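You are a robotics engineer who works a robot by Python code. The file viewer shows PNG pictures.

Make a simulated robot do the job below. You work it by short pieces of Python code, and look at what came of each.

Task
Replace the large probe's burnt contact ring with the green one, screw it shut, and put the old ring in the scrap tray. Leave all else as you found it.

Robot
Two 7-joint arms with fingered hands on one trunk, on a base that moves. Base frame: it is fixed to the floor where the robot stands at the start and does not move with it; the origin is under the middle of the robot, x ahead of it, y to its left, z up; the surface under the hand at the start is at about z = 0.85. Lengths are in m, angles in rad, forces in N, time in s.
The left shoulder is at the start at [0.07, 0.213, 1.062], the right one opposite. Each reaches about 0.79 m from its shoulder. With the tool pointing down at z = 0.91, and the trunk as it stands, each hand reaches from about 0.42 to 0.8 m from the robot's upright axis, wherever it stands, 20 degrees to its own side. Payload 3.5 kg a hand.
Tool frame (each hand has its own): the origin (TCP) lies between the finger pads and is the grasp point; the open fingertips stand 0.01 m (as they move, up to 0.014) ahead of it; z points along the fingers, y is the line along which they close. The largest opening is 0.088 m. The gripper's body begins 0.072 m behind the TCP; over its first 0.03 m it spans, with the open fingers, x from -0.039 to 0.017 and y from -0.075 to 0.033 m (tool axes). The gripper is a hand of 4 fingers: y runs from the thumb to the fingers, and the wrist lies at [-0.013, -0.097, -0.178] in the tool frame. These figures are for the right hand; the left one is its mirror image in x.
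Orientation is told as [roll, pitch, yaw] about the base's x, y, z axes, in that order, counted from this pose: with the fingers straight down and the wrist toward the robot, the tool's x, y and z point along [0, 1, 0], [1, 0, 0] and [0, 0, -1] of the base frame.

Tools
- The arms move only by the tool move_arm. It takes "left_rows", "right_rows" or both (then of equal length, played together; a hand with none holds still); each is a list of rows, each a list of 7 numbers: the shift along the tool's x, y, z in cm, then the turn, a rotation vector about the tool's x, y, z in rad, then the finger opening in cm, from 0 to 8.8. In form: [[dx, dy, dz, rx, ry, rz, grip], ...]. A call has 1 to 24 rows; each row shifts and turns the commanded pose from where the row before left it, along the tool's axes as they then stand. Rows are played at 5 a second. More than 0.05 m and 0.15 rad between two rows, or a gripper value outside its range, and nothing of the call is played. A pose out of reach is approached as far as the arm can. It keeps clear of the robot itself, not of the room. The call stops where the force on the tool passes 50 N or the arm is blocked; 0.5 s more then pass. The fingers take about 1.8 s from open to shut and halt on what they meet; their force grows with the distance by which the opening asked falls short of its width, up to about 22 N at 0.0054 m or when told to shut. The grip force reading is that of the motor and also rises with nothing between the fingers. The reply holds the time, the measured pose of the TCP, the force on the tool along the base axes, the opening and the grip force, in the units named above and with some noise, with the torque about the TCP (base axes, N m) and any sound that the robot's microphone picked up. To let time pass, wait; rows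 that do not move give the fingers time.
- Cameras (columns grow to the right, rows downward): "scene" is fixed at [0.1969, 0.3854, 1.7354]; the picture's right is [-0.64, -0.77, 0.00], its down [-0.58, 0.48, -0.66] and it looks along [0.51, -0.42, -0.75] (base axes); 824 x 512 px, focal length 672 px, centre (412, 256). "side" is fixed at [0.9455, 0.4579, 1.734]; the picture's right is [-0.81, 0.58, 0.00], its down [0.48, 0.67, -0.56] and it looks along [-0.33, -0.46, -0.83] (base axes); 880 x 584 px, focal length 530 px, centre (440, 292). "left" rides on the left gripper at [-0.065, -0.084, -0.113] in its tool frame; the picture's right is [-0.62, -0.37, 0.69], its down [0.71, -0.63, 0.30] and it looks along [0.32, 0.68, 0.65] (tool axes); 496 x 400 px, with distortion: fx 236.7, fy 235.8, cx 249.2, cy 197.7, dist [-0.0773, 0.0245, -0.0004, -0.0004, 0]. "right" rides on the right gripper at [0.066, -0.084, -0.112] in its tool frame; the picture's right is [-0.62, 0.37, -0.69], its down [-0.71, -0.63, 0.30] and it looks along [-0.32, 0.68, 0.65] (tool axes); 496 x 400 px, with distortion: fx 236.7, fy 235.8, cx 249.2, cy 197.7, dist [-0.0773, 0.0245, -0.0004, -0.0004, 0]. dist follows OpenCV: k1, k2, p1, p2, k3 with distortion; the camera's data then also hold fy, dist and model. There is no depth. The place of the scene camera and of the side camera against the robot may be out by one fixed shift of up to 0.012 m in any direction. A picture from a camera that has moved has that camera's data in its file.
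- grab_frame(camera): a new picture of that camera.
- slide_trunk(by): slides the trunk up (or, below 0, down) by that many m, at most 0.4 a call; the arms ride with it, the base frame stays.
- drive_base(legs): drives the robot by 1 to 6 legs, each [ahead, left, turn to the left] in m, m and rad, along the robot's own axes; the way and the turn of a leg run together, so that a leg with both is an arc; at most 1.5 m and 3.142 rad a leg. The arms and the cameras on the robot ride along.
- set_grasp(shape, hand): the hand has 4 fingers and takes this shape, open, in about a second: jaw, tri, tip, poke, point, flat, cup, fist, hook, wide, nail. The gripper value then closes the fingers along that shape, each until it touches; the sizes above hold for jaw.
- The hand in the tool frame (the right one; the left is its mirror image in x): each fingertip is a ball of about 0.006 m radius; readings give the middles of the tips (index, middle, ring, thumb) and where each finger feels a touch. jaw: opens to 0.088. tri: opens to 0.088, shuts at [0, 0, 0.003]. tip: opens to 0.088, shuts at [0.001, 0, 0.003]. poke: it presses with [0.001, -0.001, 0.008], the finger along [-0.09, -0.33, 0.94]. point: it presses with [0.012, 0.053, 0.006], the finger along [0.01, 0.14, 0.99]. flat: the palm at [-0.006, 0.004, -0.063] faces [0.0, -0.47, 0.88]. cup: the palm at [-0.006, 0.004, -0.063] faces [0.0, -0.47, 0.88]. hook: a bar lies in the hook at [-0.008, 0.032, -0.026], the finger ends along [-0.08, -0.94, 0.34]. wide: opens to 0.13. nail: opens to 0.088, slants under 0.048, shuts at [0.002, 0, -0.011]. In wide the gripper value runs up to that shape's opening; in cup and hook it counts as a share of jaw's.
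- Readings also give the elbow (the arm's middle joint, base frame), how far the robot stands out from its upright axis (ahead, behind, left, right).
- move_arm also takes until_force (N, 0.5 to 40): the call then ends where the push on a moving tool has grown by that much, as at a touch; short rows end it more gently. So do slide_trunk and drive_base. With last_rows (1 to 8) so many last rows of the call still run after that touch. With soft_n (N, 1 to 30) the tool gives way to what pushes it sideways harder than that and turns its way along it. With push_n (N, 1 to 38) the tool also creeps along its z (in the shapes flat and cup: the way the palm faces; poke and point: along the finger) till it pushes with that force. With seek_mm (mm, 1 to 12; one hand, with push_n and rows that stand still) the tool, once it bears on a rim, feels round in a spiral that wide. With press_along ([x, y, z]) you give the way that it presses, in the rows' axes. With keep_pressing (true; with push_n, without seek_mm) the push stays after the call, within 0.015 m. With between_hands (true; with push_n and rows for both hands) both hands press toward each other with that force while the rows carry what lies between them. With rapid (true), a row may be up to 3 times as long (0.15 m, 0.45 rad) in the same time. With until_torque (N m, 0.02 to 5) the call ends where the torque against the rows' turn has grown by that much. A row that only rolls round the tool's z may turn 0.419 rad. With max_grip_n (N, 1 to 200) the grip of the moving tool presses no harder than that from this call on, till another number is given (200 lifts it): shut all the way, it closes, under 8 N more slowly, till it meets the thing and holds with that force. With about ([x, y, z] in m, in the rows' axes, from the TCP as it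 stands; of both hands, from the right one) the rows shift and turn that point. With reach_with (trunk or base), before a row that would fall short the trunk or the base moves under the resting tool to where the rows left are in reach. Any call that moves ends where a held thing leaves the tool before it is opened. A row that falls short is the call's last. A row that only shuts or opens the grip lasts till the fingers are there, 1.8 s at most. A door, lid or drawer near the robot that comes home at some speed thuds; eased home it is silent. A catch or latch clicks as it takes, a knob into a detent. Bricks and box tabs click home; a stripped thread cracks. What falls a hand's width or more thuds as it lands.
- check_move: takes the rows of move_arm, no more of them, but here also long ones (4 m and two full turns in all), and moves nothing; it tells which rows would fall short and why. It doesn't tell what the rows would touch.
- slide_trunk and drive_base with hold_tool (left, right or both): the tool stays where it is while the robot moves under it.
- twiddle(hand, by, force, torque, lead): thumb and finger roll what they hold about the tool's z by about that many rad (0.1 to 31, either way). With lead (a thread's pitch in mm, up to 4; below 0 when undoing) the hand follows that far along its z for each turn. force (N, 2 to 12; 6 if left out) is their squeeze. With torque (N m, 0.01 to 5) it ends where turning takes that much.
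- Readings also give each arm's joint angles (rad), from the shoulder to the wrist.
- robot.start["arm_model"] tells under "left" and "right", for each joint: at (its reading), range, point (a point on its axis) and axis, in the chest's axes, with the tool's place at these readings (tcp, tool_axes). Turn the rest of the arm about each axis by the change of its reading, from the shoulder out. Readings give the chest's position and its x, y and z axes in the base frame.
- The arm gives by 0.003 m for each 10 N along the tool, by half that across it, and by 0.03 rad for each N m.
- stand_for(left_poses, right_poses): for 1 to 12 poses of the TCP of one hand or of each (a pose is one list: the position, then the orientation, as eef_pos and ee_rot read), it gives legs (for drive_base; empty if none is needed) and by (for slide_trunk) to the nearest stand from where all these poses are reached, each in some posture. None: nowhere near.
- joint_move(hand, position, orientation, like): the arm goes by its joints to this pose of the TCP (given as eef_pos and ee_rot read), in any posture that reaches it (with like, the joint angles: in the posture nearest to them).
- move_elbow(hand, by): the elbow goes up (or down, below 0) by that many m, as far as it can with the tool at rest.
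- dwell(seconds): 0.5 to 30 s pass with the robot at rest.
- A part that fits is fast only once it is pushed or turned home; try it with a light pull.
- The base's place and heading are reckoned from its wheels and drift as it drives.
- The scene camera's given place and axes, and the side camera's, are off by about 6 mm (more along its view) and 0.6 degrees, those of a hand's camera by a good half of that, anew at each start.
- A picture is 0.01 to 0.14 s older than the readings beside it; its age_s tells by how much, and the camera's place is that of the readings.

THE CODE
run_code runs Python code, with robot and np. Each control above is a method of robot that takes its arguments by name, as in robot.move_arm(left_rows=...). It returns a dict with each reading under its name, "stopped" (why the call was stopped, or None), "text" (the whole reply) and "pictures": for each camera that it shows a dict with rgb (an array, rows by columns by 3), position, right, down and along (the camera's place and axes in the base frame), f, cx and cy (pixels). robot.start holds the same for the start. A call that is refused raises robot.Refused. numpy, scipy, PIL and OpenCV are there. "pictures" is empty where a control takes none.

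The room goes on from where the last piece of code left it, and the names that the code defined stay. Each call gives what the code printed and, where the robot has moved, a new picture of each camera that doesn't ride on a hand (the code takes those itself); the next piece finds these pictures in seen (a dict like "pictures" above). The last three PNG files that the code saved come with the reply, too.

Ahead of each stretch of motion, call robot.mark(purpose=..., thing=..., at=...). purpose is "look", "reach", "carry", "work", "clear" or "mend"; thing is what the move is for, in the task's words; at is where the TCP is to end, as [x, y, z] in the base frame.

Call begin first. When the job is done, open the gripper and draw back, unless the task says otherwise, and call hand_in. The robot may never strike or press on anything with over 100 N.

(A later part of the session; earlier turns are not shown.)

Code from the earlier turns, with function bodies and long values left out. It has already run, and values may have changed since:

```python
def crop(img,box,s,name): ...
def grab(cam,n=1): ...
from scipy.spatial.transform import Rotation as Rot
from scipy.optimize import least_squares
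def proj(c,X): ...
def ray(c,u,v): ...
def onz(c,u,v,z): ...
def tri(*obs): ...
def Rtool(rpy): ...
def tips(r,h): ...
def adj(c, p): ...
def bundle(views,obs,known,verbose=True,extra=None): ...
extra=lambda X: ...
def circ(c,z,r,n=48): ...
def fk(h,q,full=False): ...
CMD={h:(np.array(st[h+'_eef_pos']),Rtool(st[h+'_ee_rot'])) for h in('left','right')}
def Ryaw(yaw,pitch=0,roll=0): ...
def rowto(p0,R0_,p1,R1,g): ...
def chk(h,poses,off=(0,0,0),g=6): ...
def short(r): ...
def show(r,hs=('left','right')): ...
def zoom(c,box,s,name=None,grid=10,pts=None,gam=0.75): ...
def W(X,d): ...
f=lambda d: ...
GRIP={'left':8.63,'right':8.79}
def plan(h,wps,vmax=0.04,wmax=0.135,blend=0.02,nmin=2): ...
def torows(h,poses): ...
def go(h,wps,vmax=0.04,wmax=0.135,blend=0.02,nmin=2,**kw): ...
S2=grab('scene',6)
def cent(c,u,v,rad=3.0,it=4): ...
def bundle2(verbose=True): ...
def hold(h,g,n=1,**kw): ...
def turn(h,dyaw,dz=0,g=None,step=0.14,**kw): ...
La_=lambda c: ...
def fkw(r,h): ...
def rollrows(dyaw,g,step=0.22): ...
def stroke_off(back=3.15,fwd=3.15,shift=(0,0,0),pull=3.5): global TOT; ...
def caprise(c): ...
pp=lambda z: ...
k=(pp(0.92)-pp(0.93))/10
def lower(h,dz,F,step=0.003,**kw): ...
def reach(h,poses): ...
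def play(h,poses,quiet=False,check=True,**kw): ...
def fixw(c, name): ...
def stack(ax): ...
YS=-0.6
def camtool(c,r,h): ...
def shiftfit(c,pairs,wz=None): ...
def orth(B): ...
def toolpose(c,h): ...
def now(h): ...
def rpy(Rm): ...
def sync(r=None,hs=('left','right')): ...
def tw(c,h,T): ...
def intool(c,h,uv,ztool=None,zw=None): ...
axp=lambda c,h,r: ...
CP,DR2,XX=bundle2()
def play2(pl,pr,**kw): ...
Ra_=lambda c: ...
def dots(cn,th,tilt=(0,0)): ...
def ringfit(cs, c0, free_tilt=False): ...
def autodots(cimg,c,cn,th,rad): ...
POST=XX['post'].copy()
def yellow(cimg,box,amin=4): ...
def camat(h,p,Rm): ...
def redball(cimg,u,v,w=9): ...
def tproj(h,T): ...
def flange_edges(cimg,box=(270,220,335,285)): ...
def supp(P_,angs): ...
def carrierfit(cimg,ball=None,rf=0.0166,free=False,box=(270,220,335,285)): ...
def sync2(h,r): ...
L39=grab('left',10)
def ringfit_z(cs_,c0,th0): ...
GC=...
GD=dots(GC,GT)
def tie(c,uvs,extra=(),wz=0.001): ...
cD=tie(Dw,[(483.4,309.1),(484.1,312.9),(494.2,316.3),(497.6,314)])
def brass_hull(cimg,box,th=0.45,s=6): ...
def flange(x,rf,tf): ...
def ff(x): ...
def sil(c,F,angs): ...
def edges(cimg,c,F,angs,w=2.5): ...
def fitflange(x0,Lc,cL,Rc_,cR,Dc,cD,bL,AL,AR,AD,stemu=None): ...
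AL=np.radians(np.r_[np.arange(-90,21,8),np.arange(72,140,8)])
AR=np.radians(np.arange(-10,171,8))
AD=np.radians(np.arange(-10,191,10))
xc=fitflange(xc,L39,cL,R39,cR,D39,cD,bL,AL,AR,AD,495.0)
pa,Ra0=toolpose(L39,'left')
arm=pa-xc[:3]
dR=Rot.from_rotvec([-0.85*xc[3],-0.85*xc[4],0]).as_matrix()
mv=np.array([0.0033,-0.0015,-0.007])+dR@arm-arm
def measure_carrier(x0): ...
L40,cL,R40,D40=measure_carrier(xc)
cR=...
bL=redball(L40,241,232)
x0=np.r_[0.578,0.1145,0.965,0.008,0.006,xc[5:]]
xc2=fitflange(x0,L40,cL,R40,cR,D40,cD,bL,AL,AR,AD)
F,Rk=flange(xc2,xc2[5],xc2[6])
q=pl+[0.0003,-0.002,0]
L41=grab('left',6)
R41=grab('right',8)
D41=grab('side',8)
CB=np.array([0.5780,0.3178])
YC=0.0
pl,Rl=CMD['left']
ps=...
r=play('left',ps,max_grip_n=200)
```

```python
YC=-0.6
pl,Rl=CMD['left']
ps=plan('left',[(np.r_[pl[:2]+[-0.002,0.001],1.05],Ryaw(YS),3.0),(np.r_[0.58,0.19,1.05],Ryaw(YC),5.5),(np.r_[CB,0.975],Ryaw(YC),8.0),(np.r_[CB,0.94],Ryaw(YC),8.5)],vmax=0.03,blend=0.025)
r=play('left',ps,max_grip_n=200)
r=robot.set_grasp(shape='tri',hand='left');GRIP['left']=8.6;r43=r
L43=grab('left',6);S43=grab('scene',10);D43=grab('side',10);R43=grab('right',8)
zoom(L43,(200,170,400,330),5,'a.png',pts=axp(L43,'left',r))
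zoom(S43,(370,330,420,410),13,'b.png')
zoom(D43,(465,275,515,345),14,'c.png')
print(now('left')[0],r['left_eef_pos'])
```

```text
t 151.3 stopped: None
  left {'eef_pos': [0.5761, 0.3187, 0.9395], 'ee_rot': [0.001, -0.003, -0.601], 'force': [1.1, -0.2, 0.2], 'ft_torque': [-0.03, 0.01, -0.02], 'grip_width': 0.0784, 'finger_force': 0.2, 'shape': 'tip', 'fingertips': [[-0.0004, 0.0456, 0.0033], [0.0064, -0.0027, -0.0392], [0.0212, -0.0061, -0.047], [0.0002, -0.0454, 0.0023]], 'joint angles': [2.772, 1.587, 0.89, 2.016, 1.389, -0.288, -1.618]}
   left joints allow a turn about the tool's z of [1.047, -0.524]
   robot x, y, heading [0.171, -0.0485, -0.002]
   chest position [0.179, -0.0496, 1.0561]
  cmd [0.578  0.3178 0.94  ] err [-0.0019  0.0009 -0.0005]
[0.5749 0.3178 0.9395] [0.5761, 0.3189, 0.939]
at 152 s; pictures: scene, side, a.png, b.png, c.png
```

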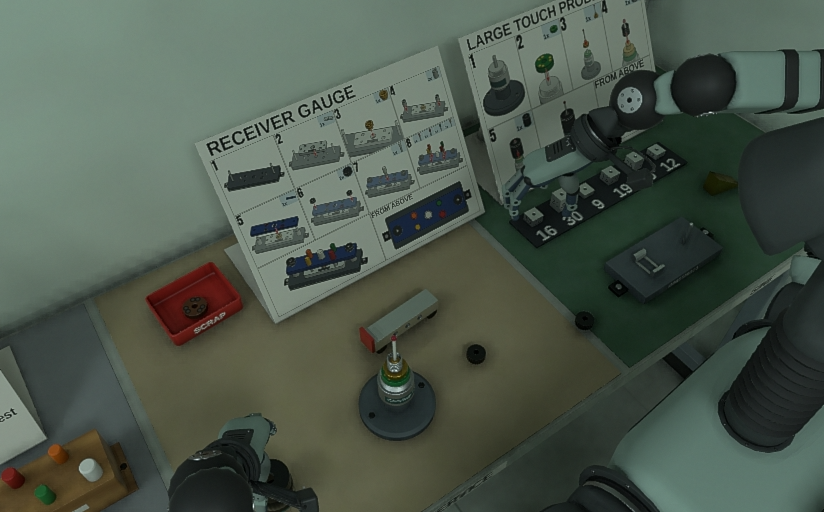

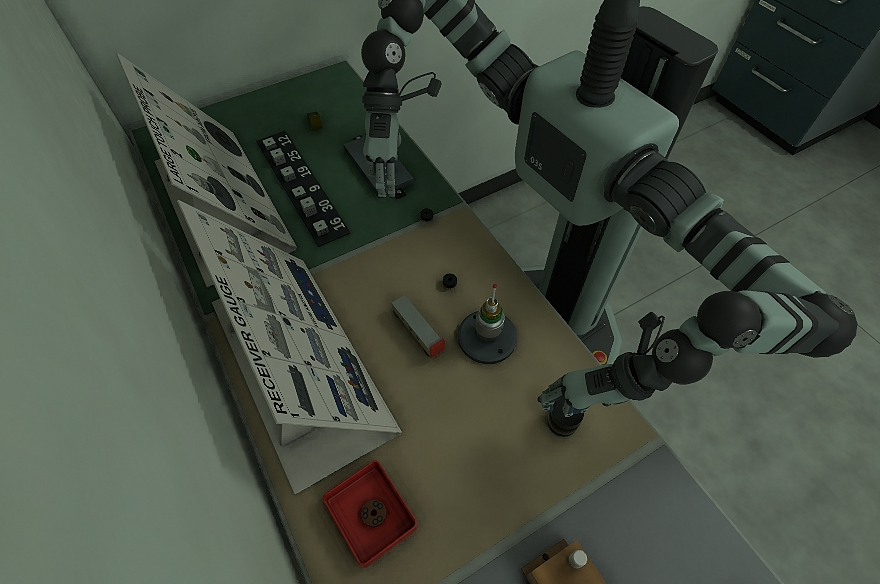

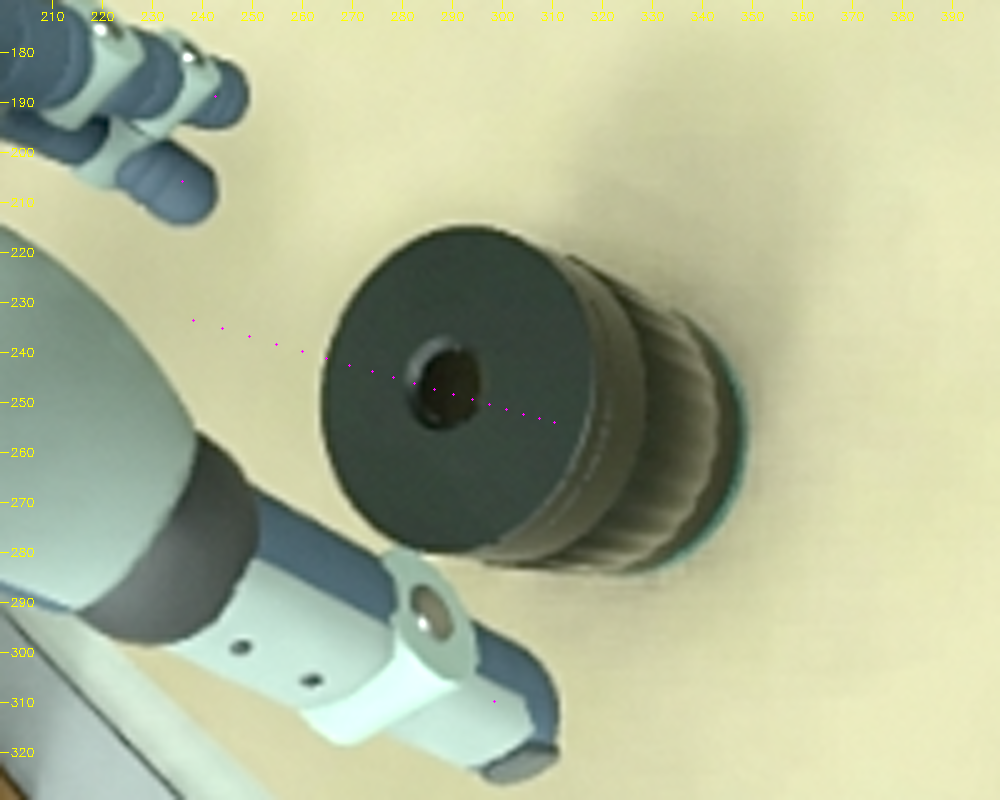

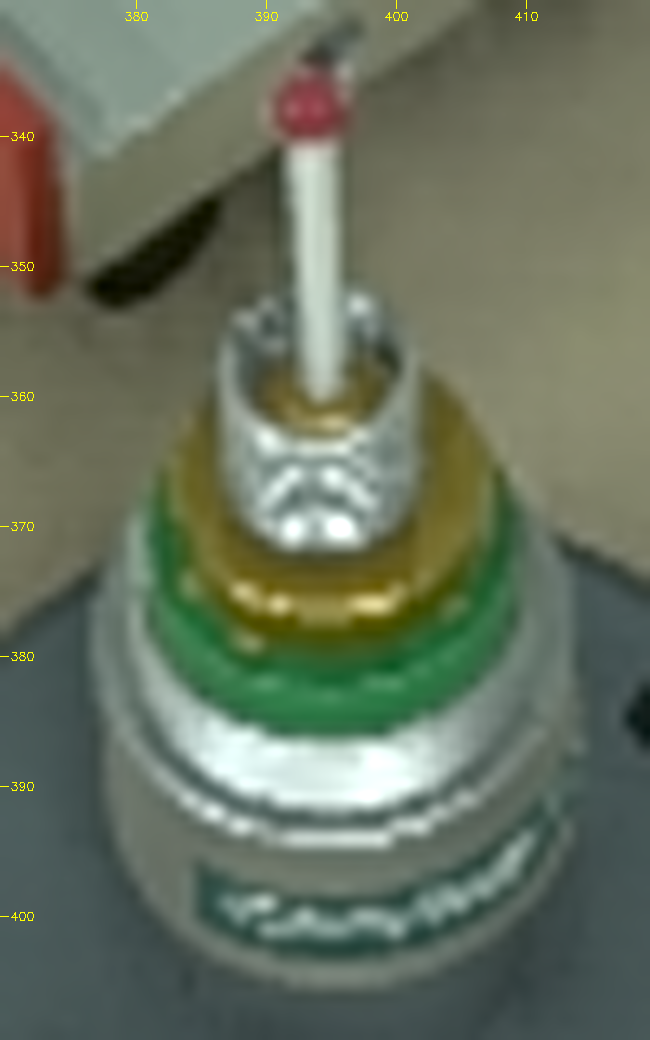

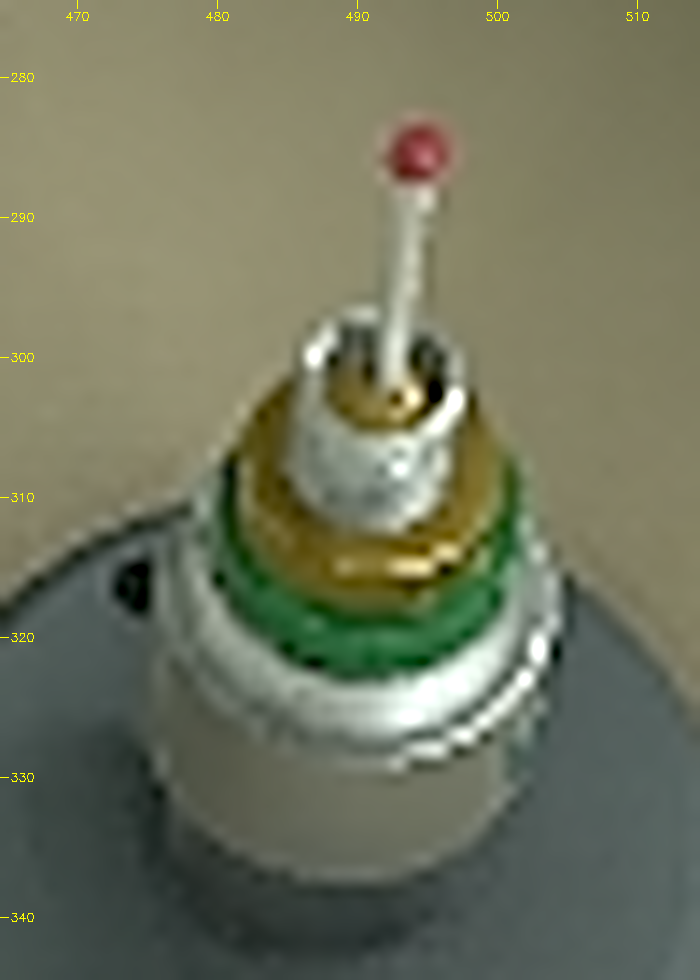

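```python
e=intool(L43,'left',(288.3,246.3),zw=0.9045);print(e)
pl,Rl=CMD['left'];q=pl+Rl@np.array([e[0],e[1],e[2]+0.0105])
r=play('left',plan('left',[(np.r_[q[:2],0.915],Rl,7.2),(q,Rl,6.2)],vmax=0.018,blend=0.01),quiet=True)
r=hold('left',4.0,1);r44=r
L44=grab('left',6)
zoom(L44,(190,170,350,310),6,'a.png',pts=axp(L44,'left',r))
sync2('left',r)
pl,Rl=CMD['left']
AXC=np.array([0.579,0.1142])
for name,wps in {'a':[(pl+[0,0,0.05],Rl,4.0),(np.r_[0.58,0.2,1.083],Ryaw(-0.3),4.0),(np.r_[AXC,1.083],Ryaw(0.9),4.0)],
                 'b':[(pl+[0,0,0.05],Rl,4.0),(np.r_[0.59,0.19,1.083],Ryaw(-0.5),4.0),(np.r_[0.585,0.13,1.083],Ryaw(0.1),4.0),(np.r_[AXC,1.083],Ryaw(1.05),4.0)]}.items():
    ps=plan('left',wps,vmax=0.035,blend=0.03)
    print(name,len(ps),reach('left',ps),'|',reach('left',ps+[(np.r_[AXC,1.03],wps[-1][1],4.0),(np.r_[AXC,0.97],wps[-1][1],4.0)]))
```

```text
[0.0004 0.0024 0.035 ]
t 155.1 stopped: None
  left {'eef_pos': [0.5789, 0.3198, 0.8946], 'ee_rot': [0.001, -0.003, -0.601], 'force': [0.5, 0.1, 0.6], 'mean force': [0.12, -0.07, 0.02], 'ft_torque': [-0.05, -0.01, -0.02], 'grip_width': 0.04, 'finger_force': 9.7, 'shape': 'tri', 'fingertips': [[-0.0086, 0.0286, 0.0032], [0.0065, 0.0283, 0.0028], [0.0212, -0.0058, -0.0512], [-0.0007, -0.0275, 0.0029]], 'touch': [[-0.007, 0.0245, 0.0032], [0.0063, 0.0253, 0.0029], None, [0.0002, -0.0247, 0.0029]], 'joint angles': [2.705, 1.653, 0.822, 2.044, 1.299, -0.199, -1.665]}
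   left joints allow a turn about the tool's z of [2.793, -4.887]
   robot x, y, heading [0.171, -0.0485, -0.002]
   chest position [0.1791, -0.0497, 1.0561]
  cmd [0.5802 0.3168 0.8945] err [-0.0013  0.003   0.0001]
a 18 every row is in reach | every row is in reach
b 20 every row is in reach | every row is in reach
at 155 s; pictures: scene, side, a.png
```

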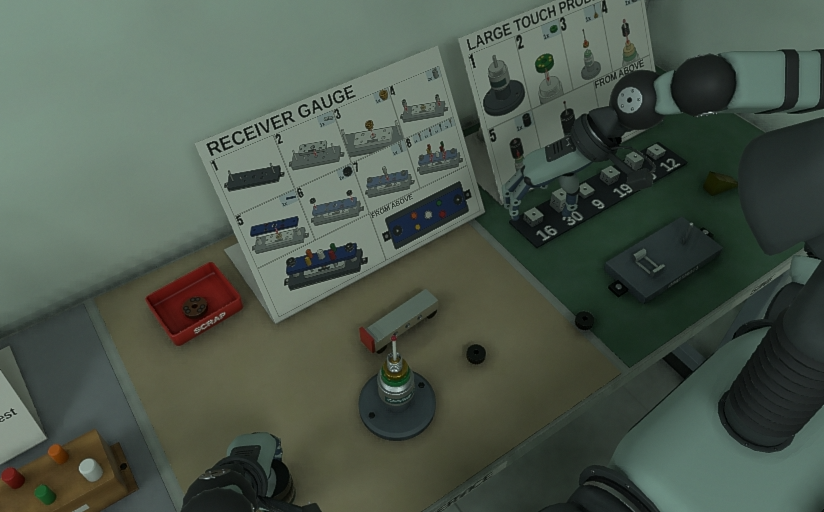

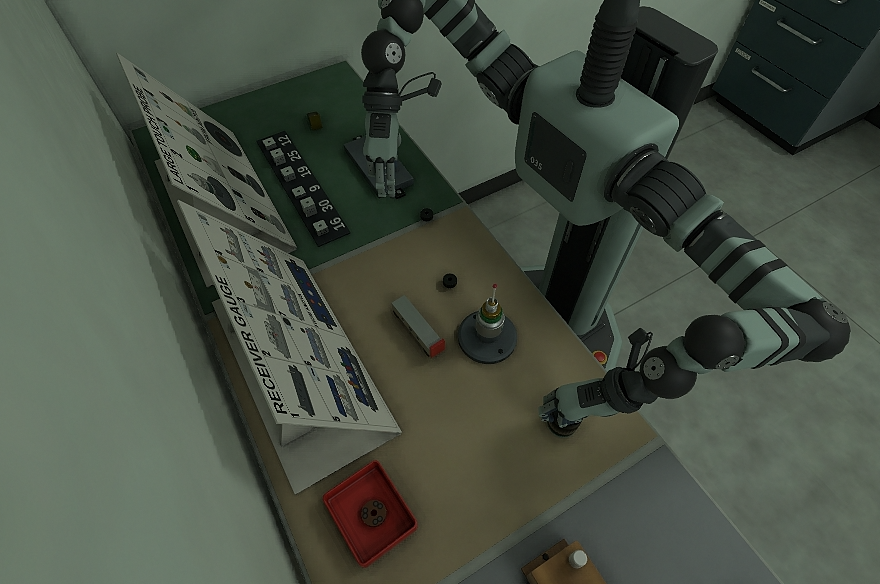

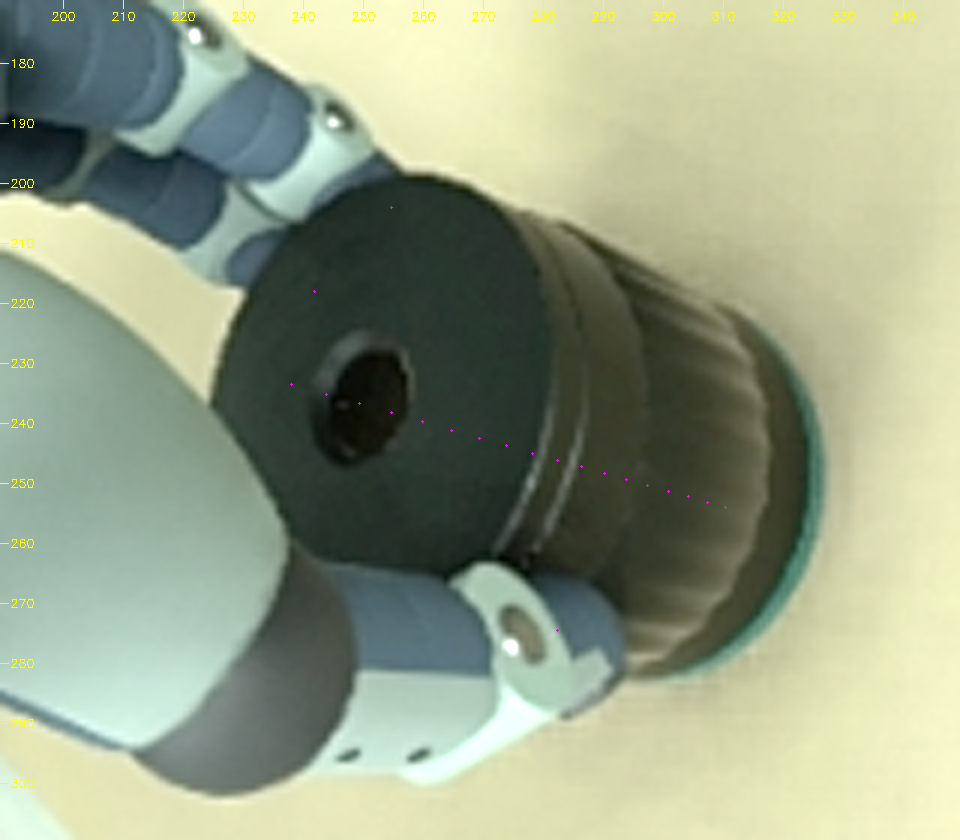

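```python
robot.mark(purpose='carry',thing="large probe's cap",at=[AXC[0],AXC[1],0.975])
YW=1.0
ps=plan('left',[(pl+[0,0,0.05],Rl,4.0),(np.r_[0.583,0.195,1.083],Ryaw(-0.35),4.0),(np.r_[AXC,1.083],Ryaw(YW-0.1),4.0),(np.r_[AXC,1.072],Ryaw(YW),4.0)],vmax=0.035,blend=0.02)
r=play('left',ps);r45=r
L45=grab('left',8);S45=grab('scene',10);D45=grab('side',10);R45=grab('right',8)
zoom(L45,(200,170,440,340),4.5,'a.png',pts=axp(L45,'left',r))
zoom(S45,(360,300,430,410),10,'b.png')
zoom(D45,(460,245,530,345),10,'c.png')
```

```text
t 160.1 stopped: None
  left {'eef_pos': [0.5831, 0.1133, 1.0698], 'ee_rot': [0.009, -0.003, 1.002], 'force': [0.0, 0.0, -1.7], 'ft_torque': [-0.03, -0.03, -0.01], 'grip_width': 0.0431, 'finger_force': 13.4, 'shape': 'tri', 'fingertips': [[-0.0073, 0.0271, 0.0032], [0.0065, 0.0283, 0.0028], [0.0207, -0.0033, -0.0555], [0.0, -0.0293, 0.0012]], 'touch': [[-0.0047, 0.0244, 0.0032], [0.0058, 0.0246, 0.0034], None, [0.0004, -0.0256, 0.0025]], 'joint angles': [2.951, 0.075, 0.812, 1.962, 1.332, -0.726, 0.684]}
   left joints allow a turn about the tool's z of [5.061, -0.698]
   robot x, y, heading [0.171, -0.0485, -0.002]
   chest position [0.178, -0.0509, 1.056]
  cmd [0.579  0.1142 1.072 ] err [ 0.0041 -0.0009 -0.0022]
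at 160 s; pictures: scene, side, a.png, b.png, c.png
```

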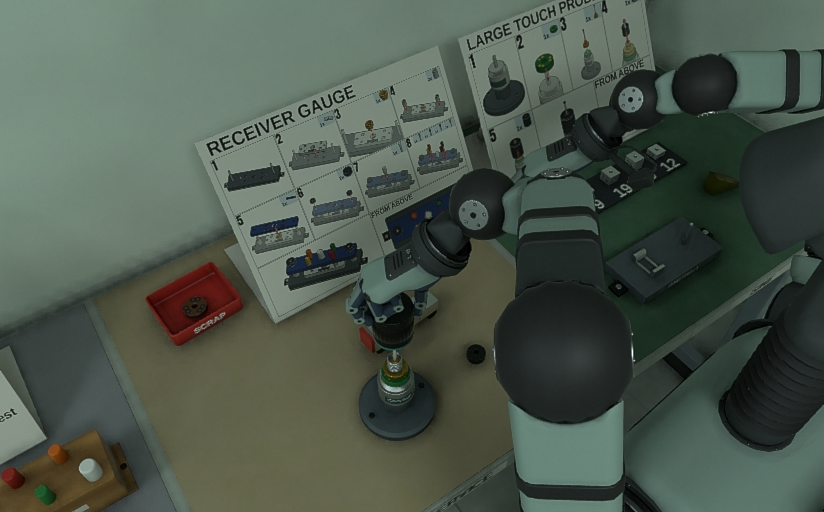

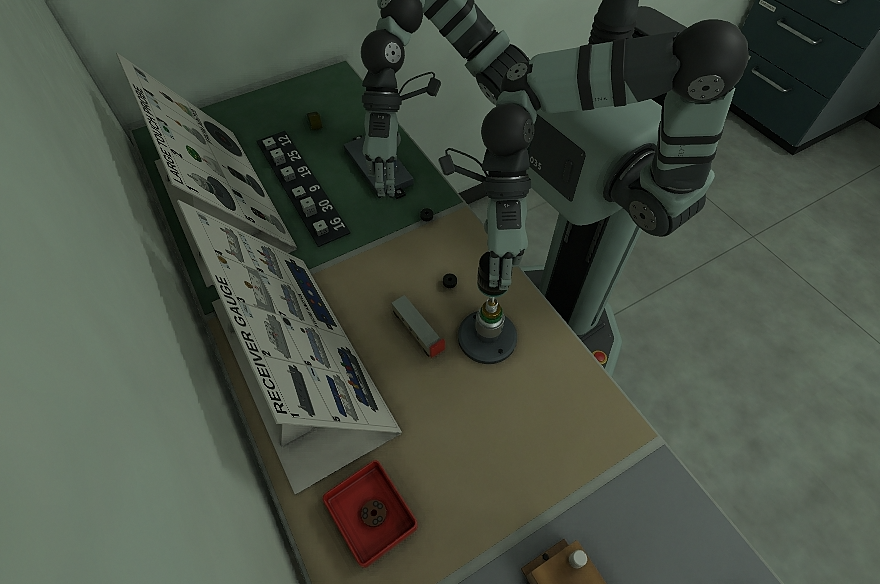

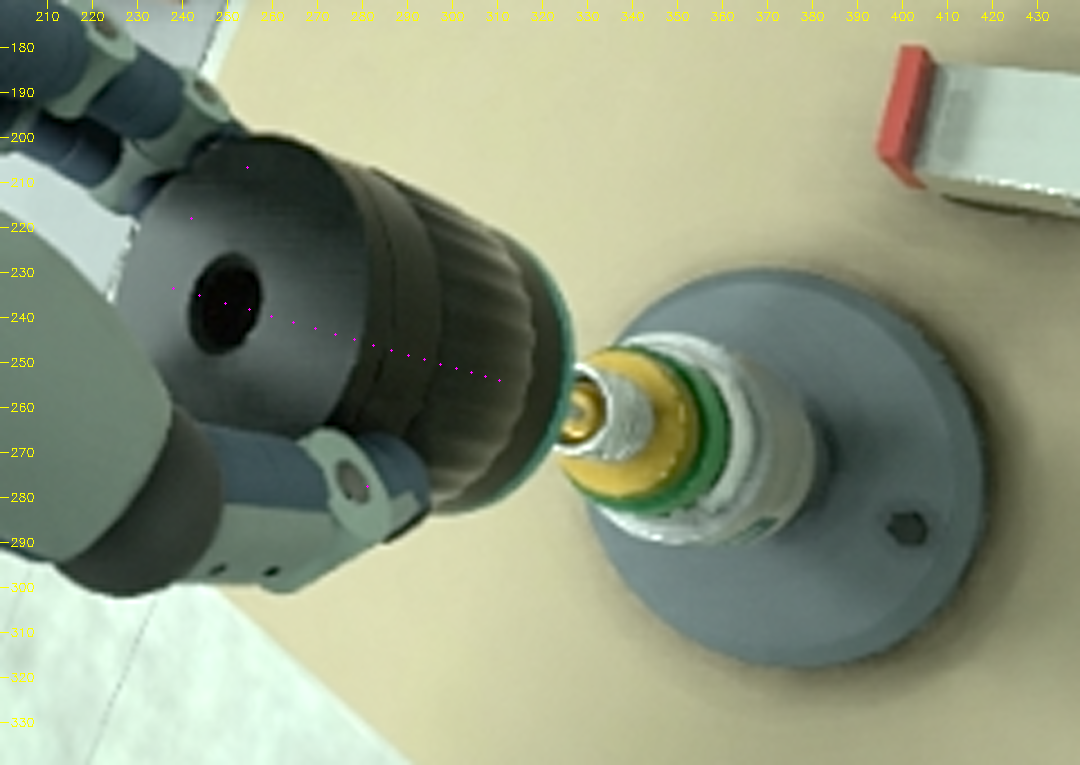

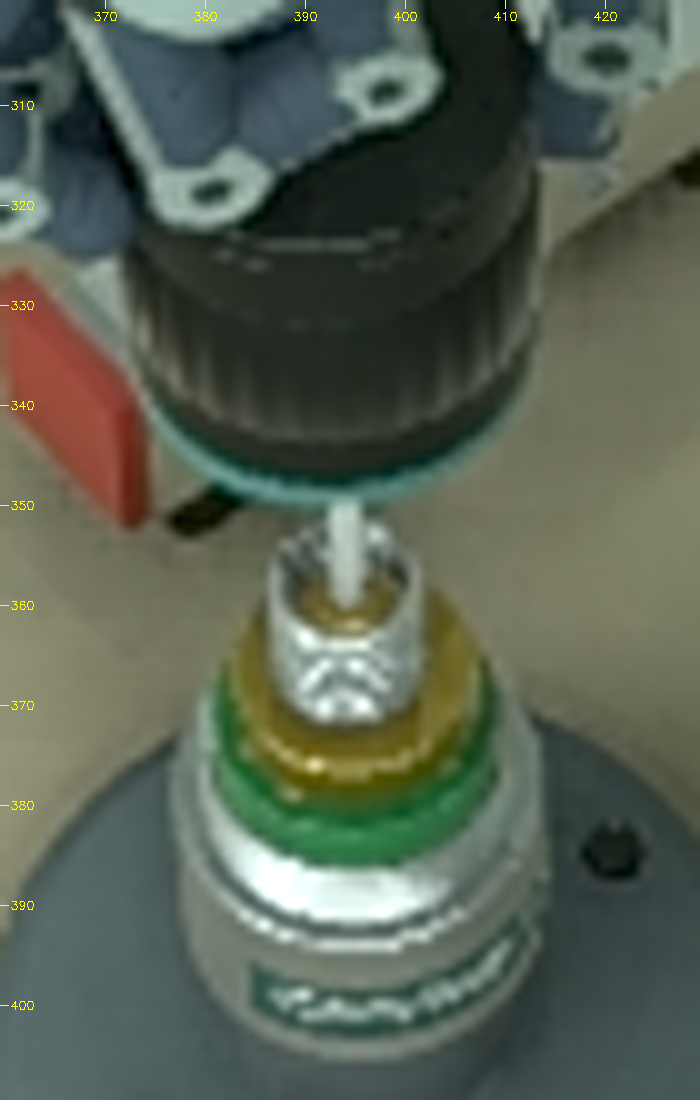

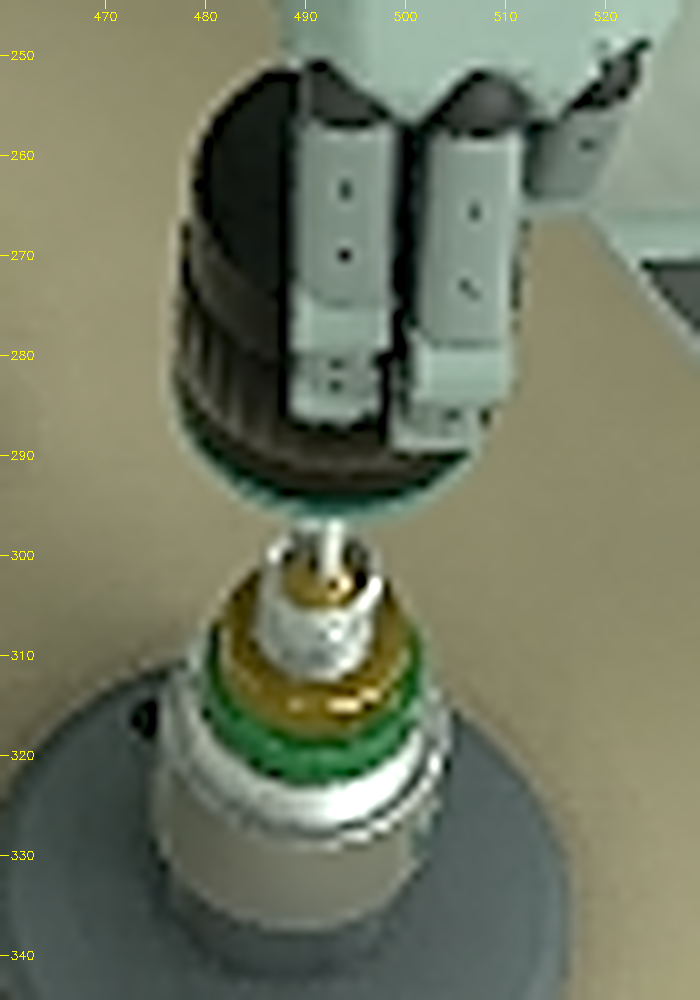

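```python
Sw=fixw(S45,'scene')
def capmodel(x,rc):
    Rm=Rot.from_rotvec([x[3],x[4],0]).as_matrix();t=np.linspace(0,2*np.pi,180)
    return x[:3]+np.stack([rc*np.cos(t),rc*np.sin(t),0*t+0.0004],1)@Rm.T,Rm
def fitcap(x0,Lc,cL,Sc,Dc,hole):
    x=np.array(x0,float)
    for it in range(4):
        F,_=capmodel(x,x[5])
        E=[(c_,)+edges(ci,c_,F,np.radians(A),w=2.0) for ci,c_,A in((Lc,cL,np.r_[np.arange(-45,0,6),np.arange(35,80,6)]),(Sc,Sw,np.r_[np.arange(20,70,6),np.arange(125,140,6)]),(Dc,cD,np.r_[np.arange(35,70,6),np.arange(115,160,6)]))]
        def ff(x):
            F,Rm=capmodel(x,x[5])
            return np.r_[np.concatenate([supp(proj(c_,F),A)-v for c_,A,v in E if len(A)])/0.3,(proj(cL,x[:3]+Rm@[0,0,0.0548])-hole)/0.2,(x[5]-0.0255)/0.0005,x[3:5]/0.01]
        s=least_squares(ff,x,x_scale=[.001]*3+[.01]*2+[.001],loss='soft_l1');x=s.x
    print(x,'rms',np.sqrt(np.mean(s.fun**2))*0.3,[len(e[1]) for e in E],'offset to axis',POST[:2]-x[:2]);return x
c=La_(L45)
b1=cent(L45,401.2,286.8,6,8)
d=shiftfit(c,[(XX['bolt1'],b1),(np.r_[POST[:2],0.9705],(328.3,261))],wz=0.001);print(d)
cL=dict(c);cL['position']=c['position']-d
print('TCP in probe frame',toolpose(L45,'left')[0]-d, 'hole',onz(cL,249.6,236.8,toolpose(L45,'left')[0][2]-d[2]+0.0103))
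xk=fitcap([0.583,0.114,1.026,0,0,0.0255],L45,cL,S45,D45,(249.6,236.8))
F,_=capmodel(xk,xk[5])
zoom(L45,(270,200,420,320),7,'a.png',pts=proj(cL,np.vstack([F[::3],circ(POST,0.9255,0.025),circ(GC,0.9458,0.0185)])))
zoom(S45,(360,320,430,370),12,'b.png',pts=proj(Sw,F[::3]))
zoom(D45,(465,265,520,310),14,'c.png',pts=proj(cD,F[::3]))
```

```text
res [ 0.1032  0.1415 -0.112  -0.1301]
[ 0.0003  0.0006 -0.0003]
TCP in probe frame [0.5806 0.1133 1.0709] hole [0.5807 0.1127 1.0812]
[0.5807 0.1113 1.028  0.0048 0.0034 0.0246] rms 0.3926109898021025 [16, 12, 14] offset to axis [-0.0024  0.0032]
at 160 s; pictures: a.png, b.png, c.png
```

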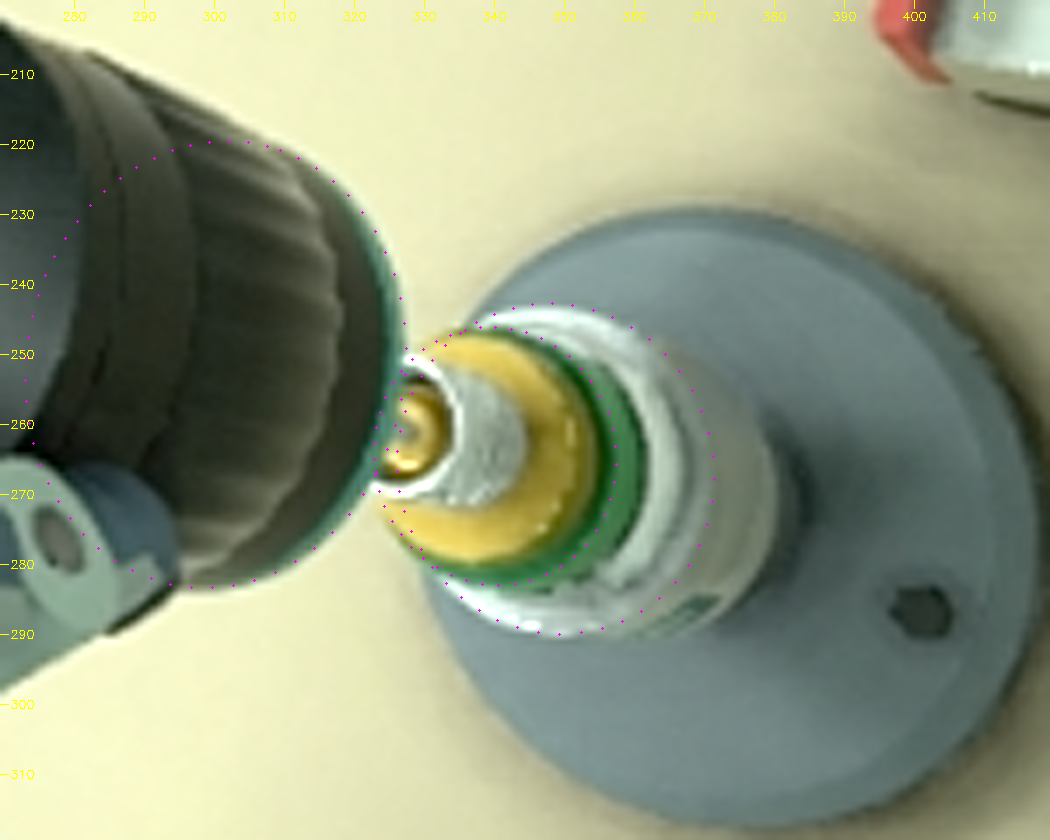

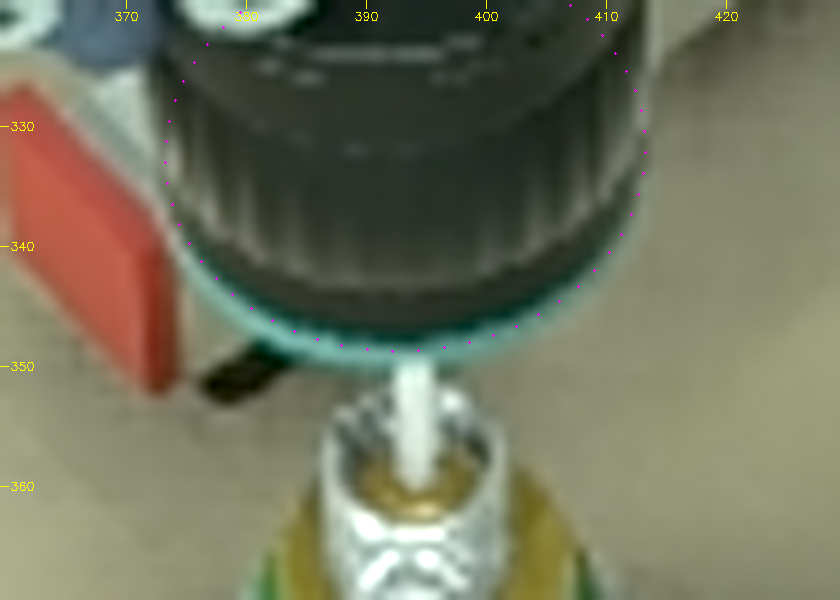

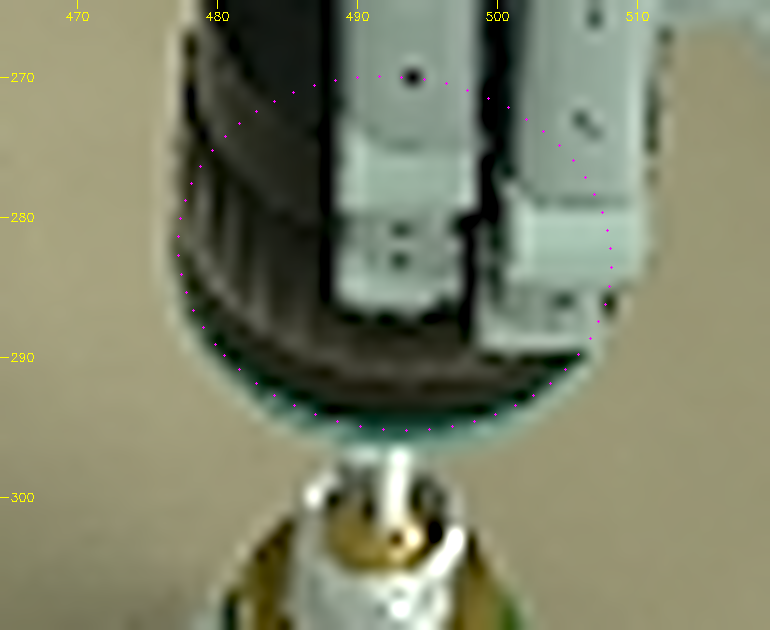

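```python
pl,Rl=CMD['left'];q=pl+[-0.0026,0.0025,0]
r=play('left',plan('left',[(q+[0,0,-0.012],Ryaw(YW),4.0),(q+[0,0,-0.048],Ryaw(YW),4.0)],vmax=0.013,blend=0.006));r46=r
L46=grab('left',8);S46=grab('scene',10);D46=grab('side',10)
def capcheck(Lc,Sc,Dc,r):
    c=La_(Lc);b1=cent(Lc,*proj(c,XX['bolt1']),6.5,10)
    d=shiftfit(c,[(XX['bolt1'],b1)],wz=0.0005);cL=dict(c);cL['position']=c['position']-d
    tp=toolpose(Lc,'left')[0]-d;print('d',d,'TCP in probe frame',tp,'hole',onz(cL,249.6,236.8,tp[2]+0.0103),'axis',POST[:2])
    zb=tp[2]-0.0445
    M=np.vstack([circ(POST,zb,0.0253,72)])
    zoom(Lc,(220,190,400,320),6,'a.png',pts=proj(cL,np.vstack([M,circ(POST,0.9255,0.025),circ(POST,tp[2]+0.0103,0.0073,16),[XX['ball']]])))
    zoom(Sc,(360,325,430,410),12,'b.png',pts=proj(Sw,M))
    zoom(Dc,(465,270,520,340),14,'c.png',pts=proj(cD,M))
capcheck(L46,S46,D46,r)
```

```text
t 161.8 stopped: None
  left {'eef_pos': [0.5801, 0.1181, 1.0229], 'ee_rot': [0.008, -0.002, 1.0], 'force': [0.0, 0.5, -0.8], 'ft_torque': [-0.01, 0.03, 0.01], 'grip_width': 0.0428, 'finger_force': 12.1, 'shape': 'tri', 'fingertips': [[-0.0066, 0.0273, 0.0031], [0.0068, 0.0282, 0.004], [0.0207, -0.0033, -0.0555], [0.0, -0.0288, 0.0037]], 'touch': [[-0.0059, 0.0239, 0.0021], [0.0057, 0.0246, 0.0036], None, [0.0008, -0.0249, 0.0036]], 'joint angles': [2.875, 0.113, 0.836, 2.103, 1.269, -0.618, 0.866]}
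   left joints allow a turn about the tool's z of [4.712, -0.873]
   robot x, y, heading [0.171, -0.0485, -0.002]
   chest position [0.1782, -0.051, 1.056]
  cmd [0.5764 0.1167 1.024 ] err [ 0.0037  0.0014 -0.0011]
res [-0.  0.]
d [-0.0007 -0.0011  0.    ] TCP in probe frame [0.5782 0.1181 1.023 ] hole [0.5783 0.1176 1.0333] axis [0.5783 0.1146]
at 162 s; pictures: scene, side, a.png, b.png, c.png
```

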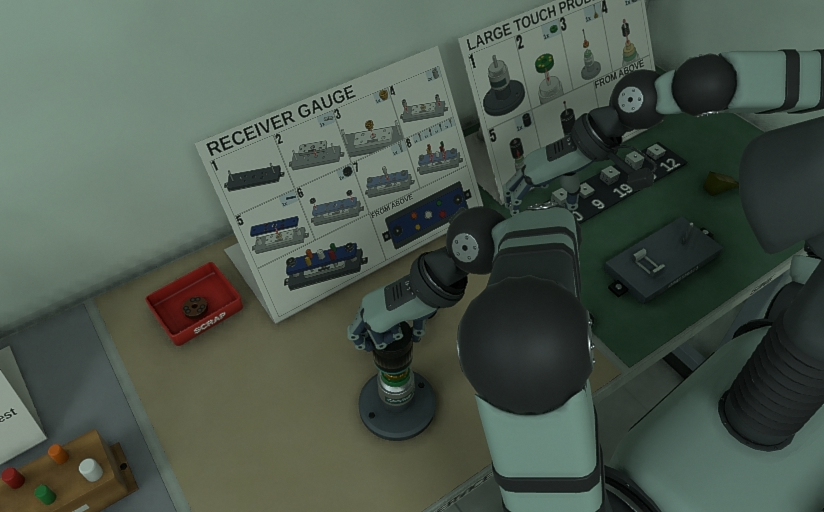

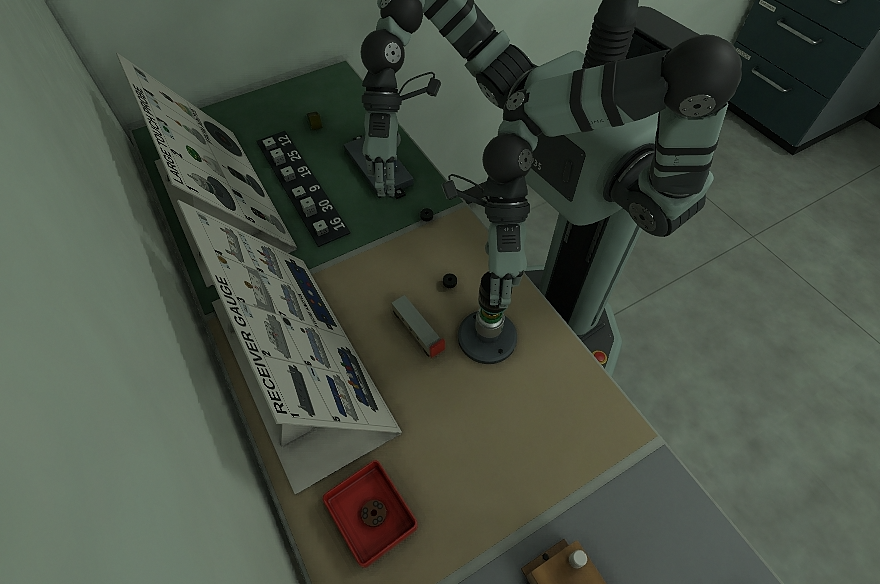

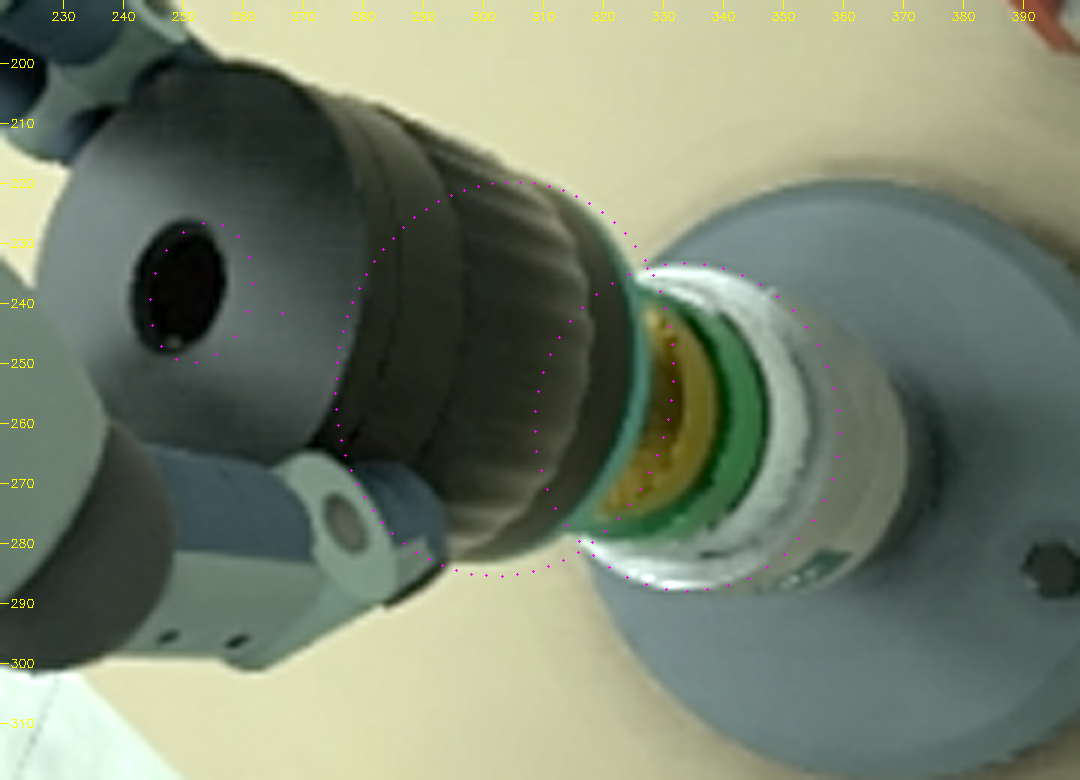

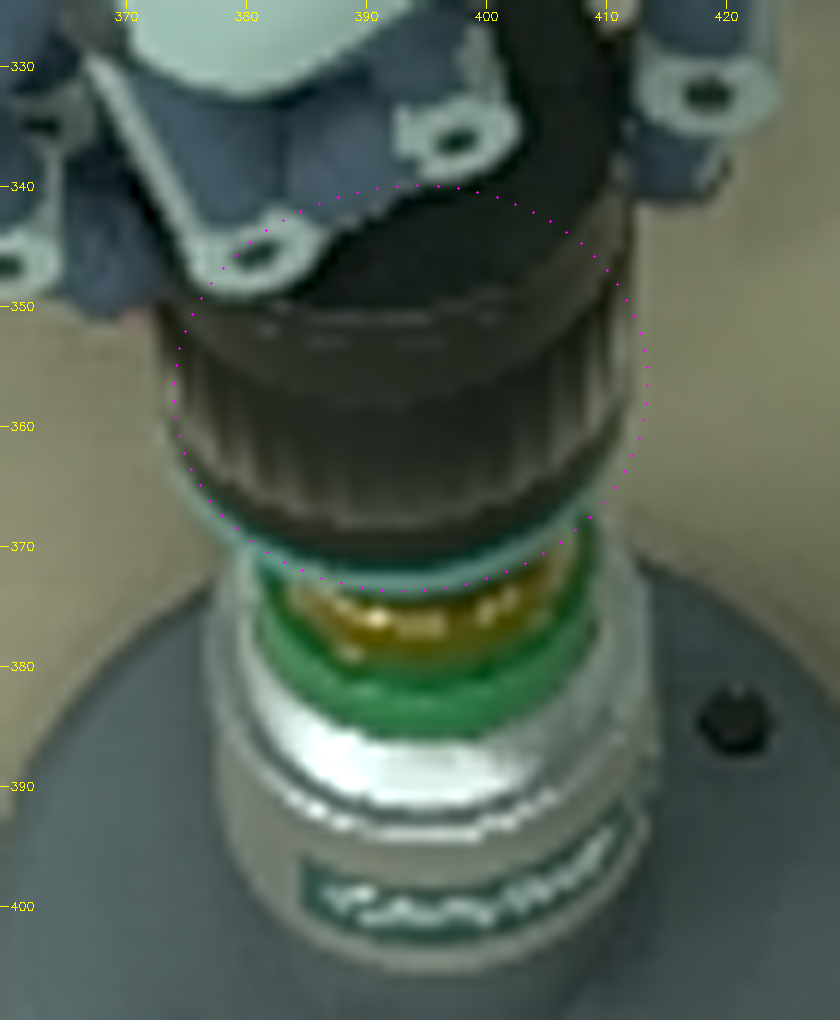

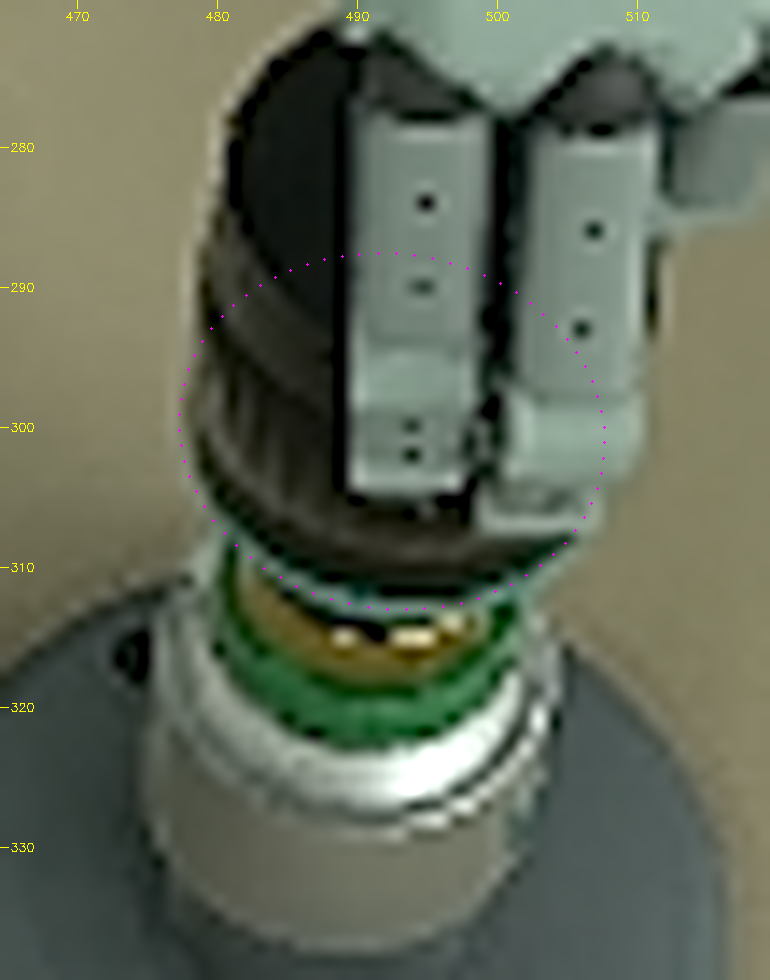

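```python
pl,Rl=CMD['left'];q=pl+[0.0,-0.0025,0]
ps=[(q+[0,0,-0.001],Rl,4.0)]+[(q+[0,0,-z],Rl,4.0) for z in np.r_[np.arange(0.004,0.041,0.004),np.arange(0.0425,0.058,0.0025)]]
r=play('left',ps,until_force=3.0);r47=r
L47=grab('left',8);S47=grab('scene',10);D47=grab('side',10)
capcheck(L47,S47,D47,r);print('rise',(caprise(S2)-caprise(S47))/k)
```

```text
t 165.6 stopped: stopped in row 17 (left hand): the force on the tool changed by as much as was asked; the commanded pose now lies on the row's line, as far along as the tool got
  left {'eef_pos': [0.5787, 0.1145, 0.9748], 'ee_rot': [0.008, -0.004, 1.003], 'force': [0.1, 0.5, -0.5], 'ft_torque': [0.03, 0.02, -0.01], 'grip_width': 0.0428, 'finger_force': 10.9, 'shape': 'tri', 'fingertips': [[-0.0066, 0.0273, 0.0031], [0.0068, 0.0282, 0.004], [0.0207, -0.0033, -0.0555], [0.0, -0.0288, 0.0037]], 'touch': [[-0.0058, 0.0237, 0.0036], [0.0061, 0.024, 0.0043], None, [0.001, -0.0249, 0.0024]], 'joint angles': [2.768, 0.096, 0.838, 2.189, 1.211, -0.504, 1.033]}
   left joints allow a turn about the tool's z of [4.538, -1.222]
   robot x, y, heading [0.171, -0.0485, -0.002]
   chest position [0.178, -0.0509, 1.056]
   stopped in row 17 (left hand) the force on the tool changed by as much as was asked; the commanded pose now lies on the row's line, as far along as the tool got
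  cmd [0.5786 0.1153 0.9747] err [ 0.0001 -0.0008  0.0001]
res [0. 0.]
d [0.001  0.0001 0.    ] TCP in probe frame [0.5776 0.1152 0.9747] hole [0.5776 0.1147 0.985 ] axis [0.5783 0.1146]
rise 4.326842071928123
at 166 s; pictures: scene, side, a.png, b.png, c.png
```

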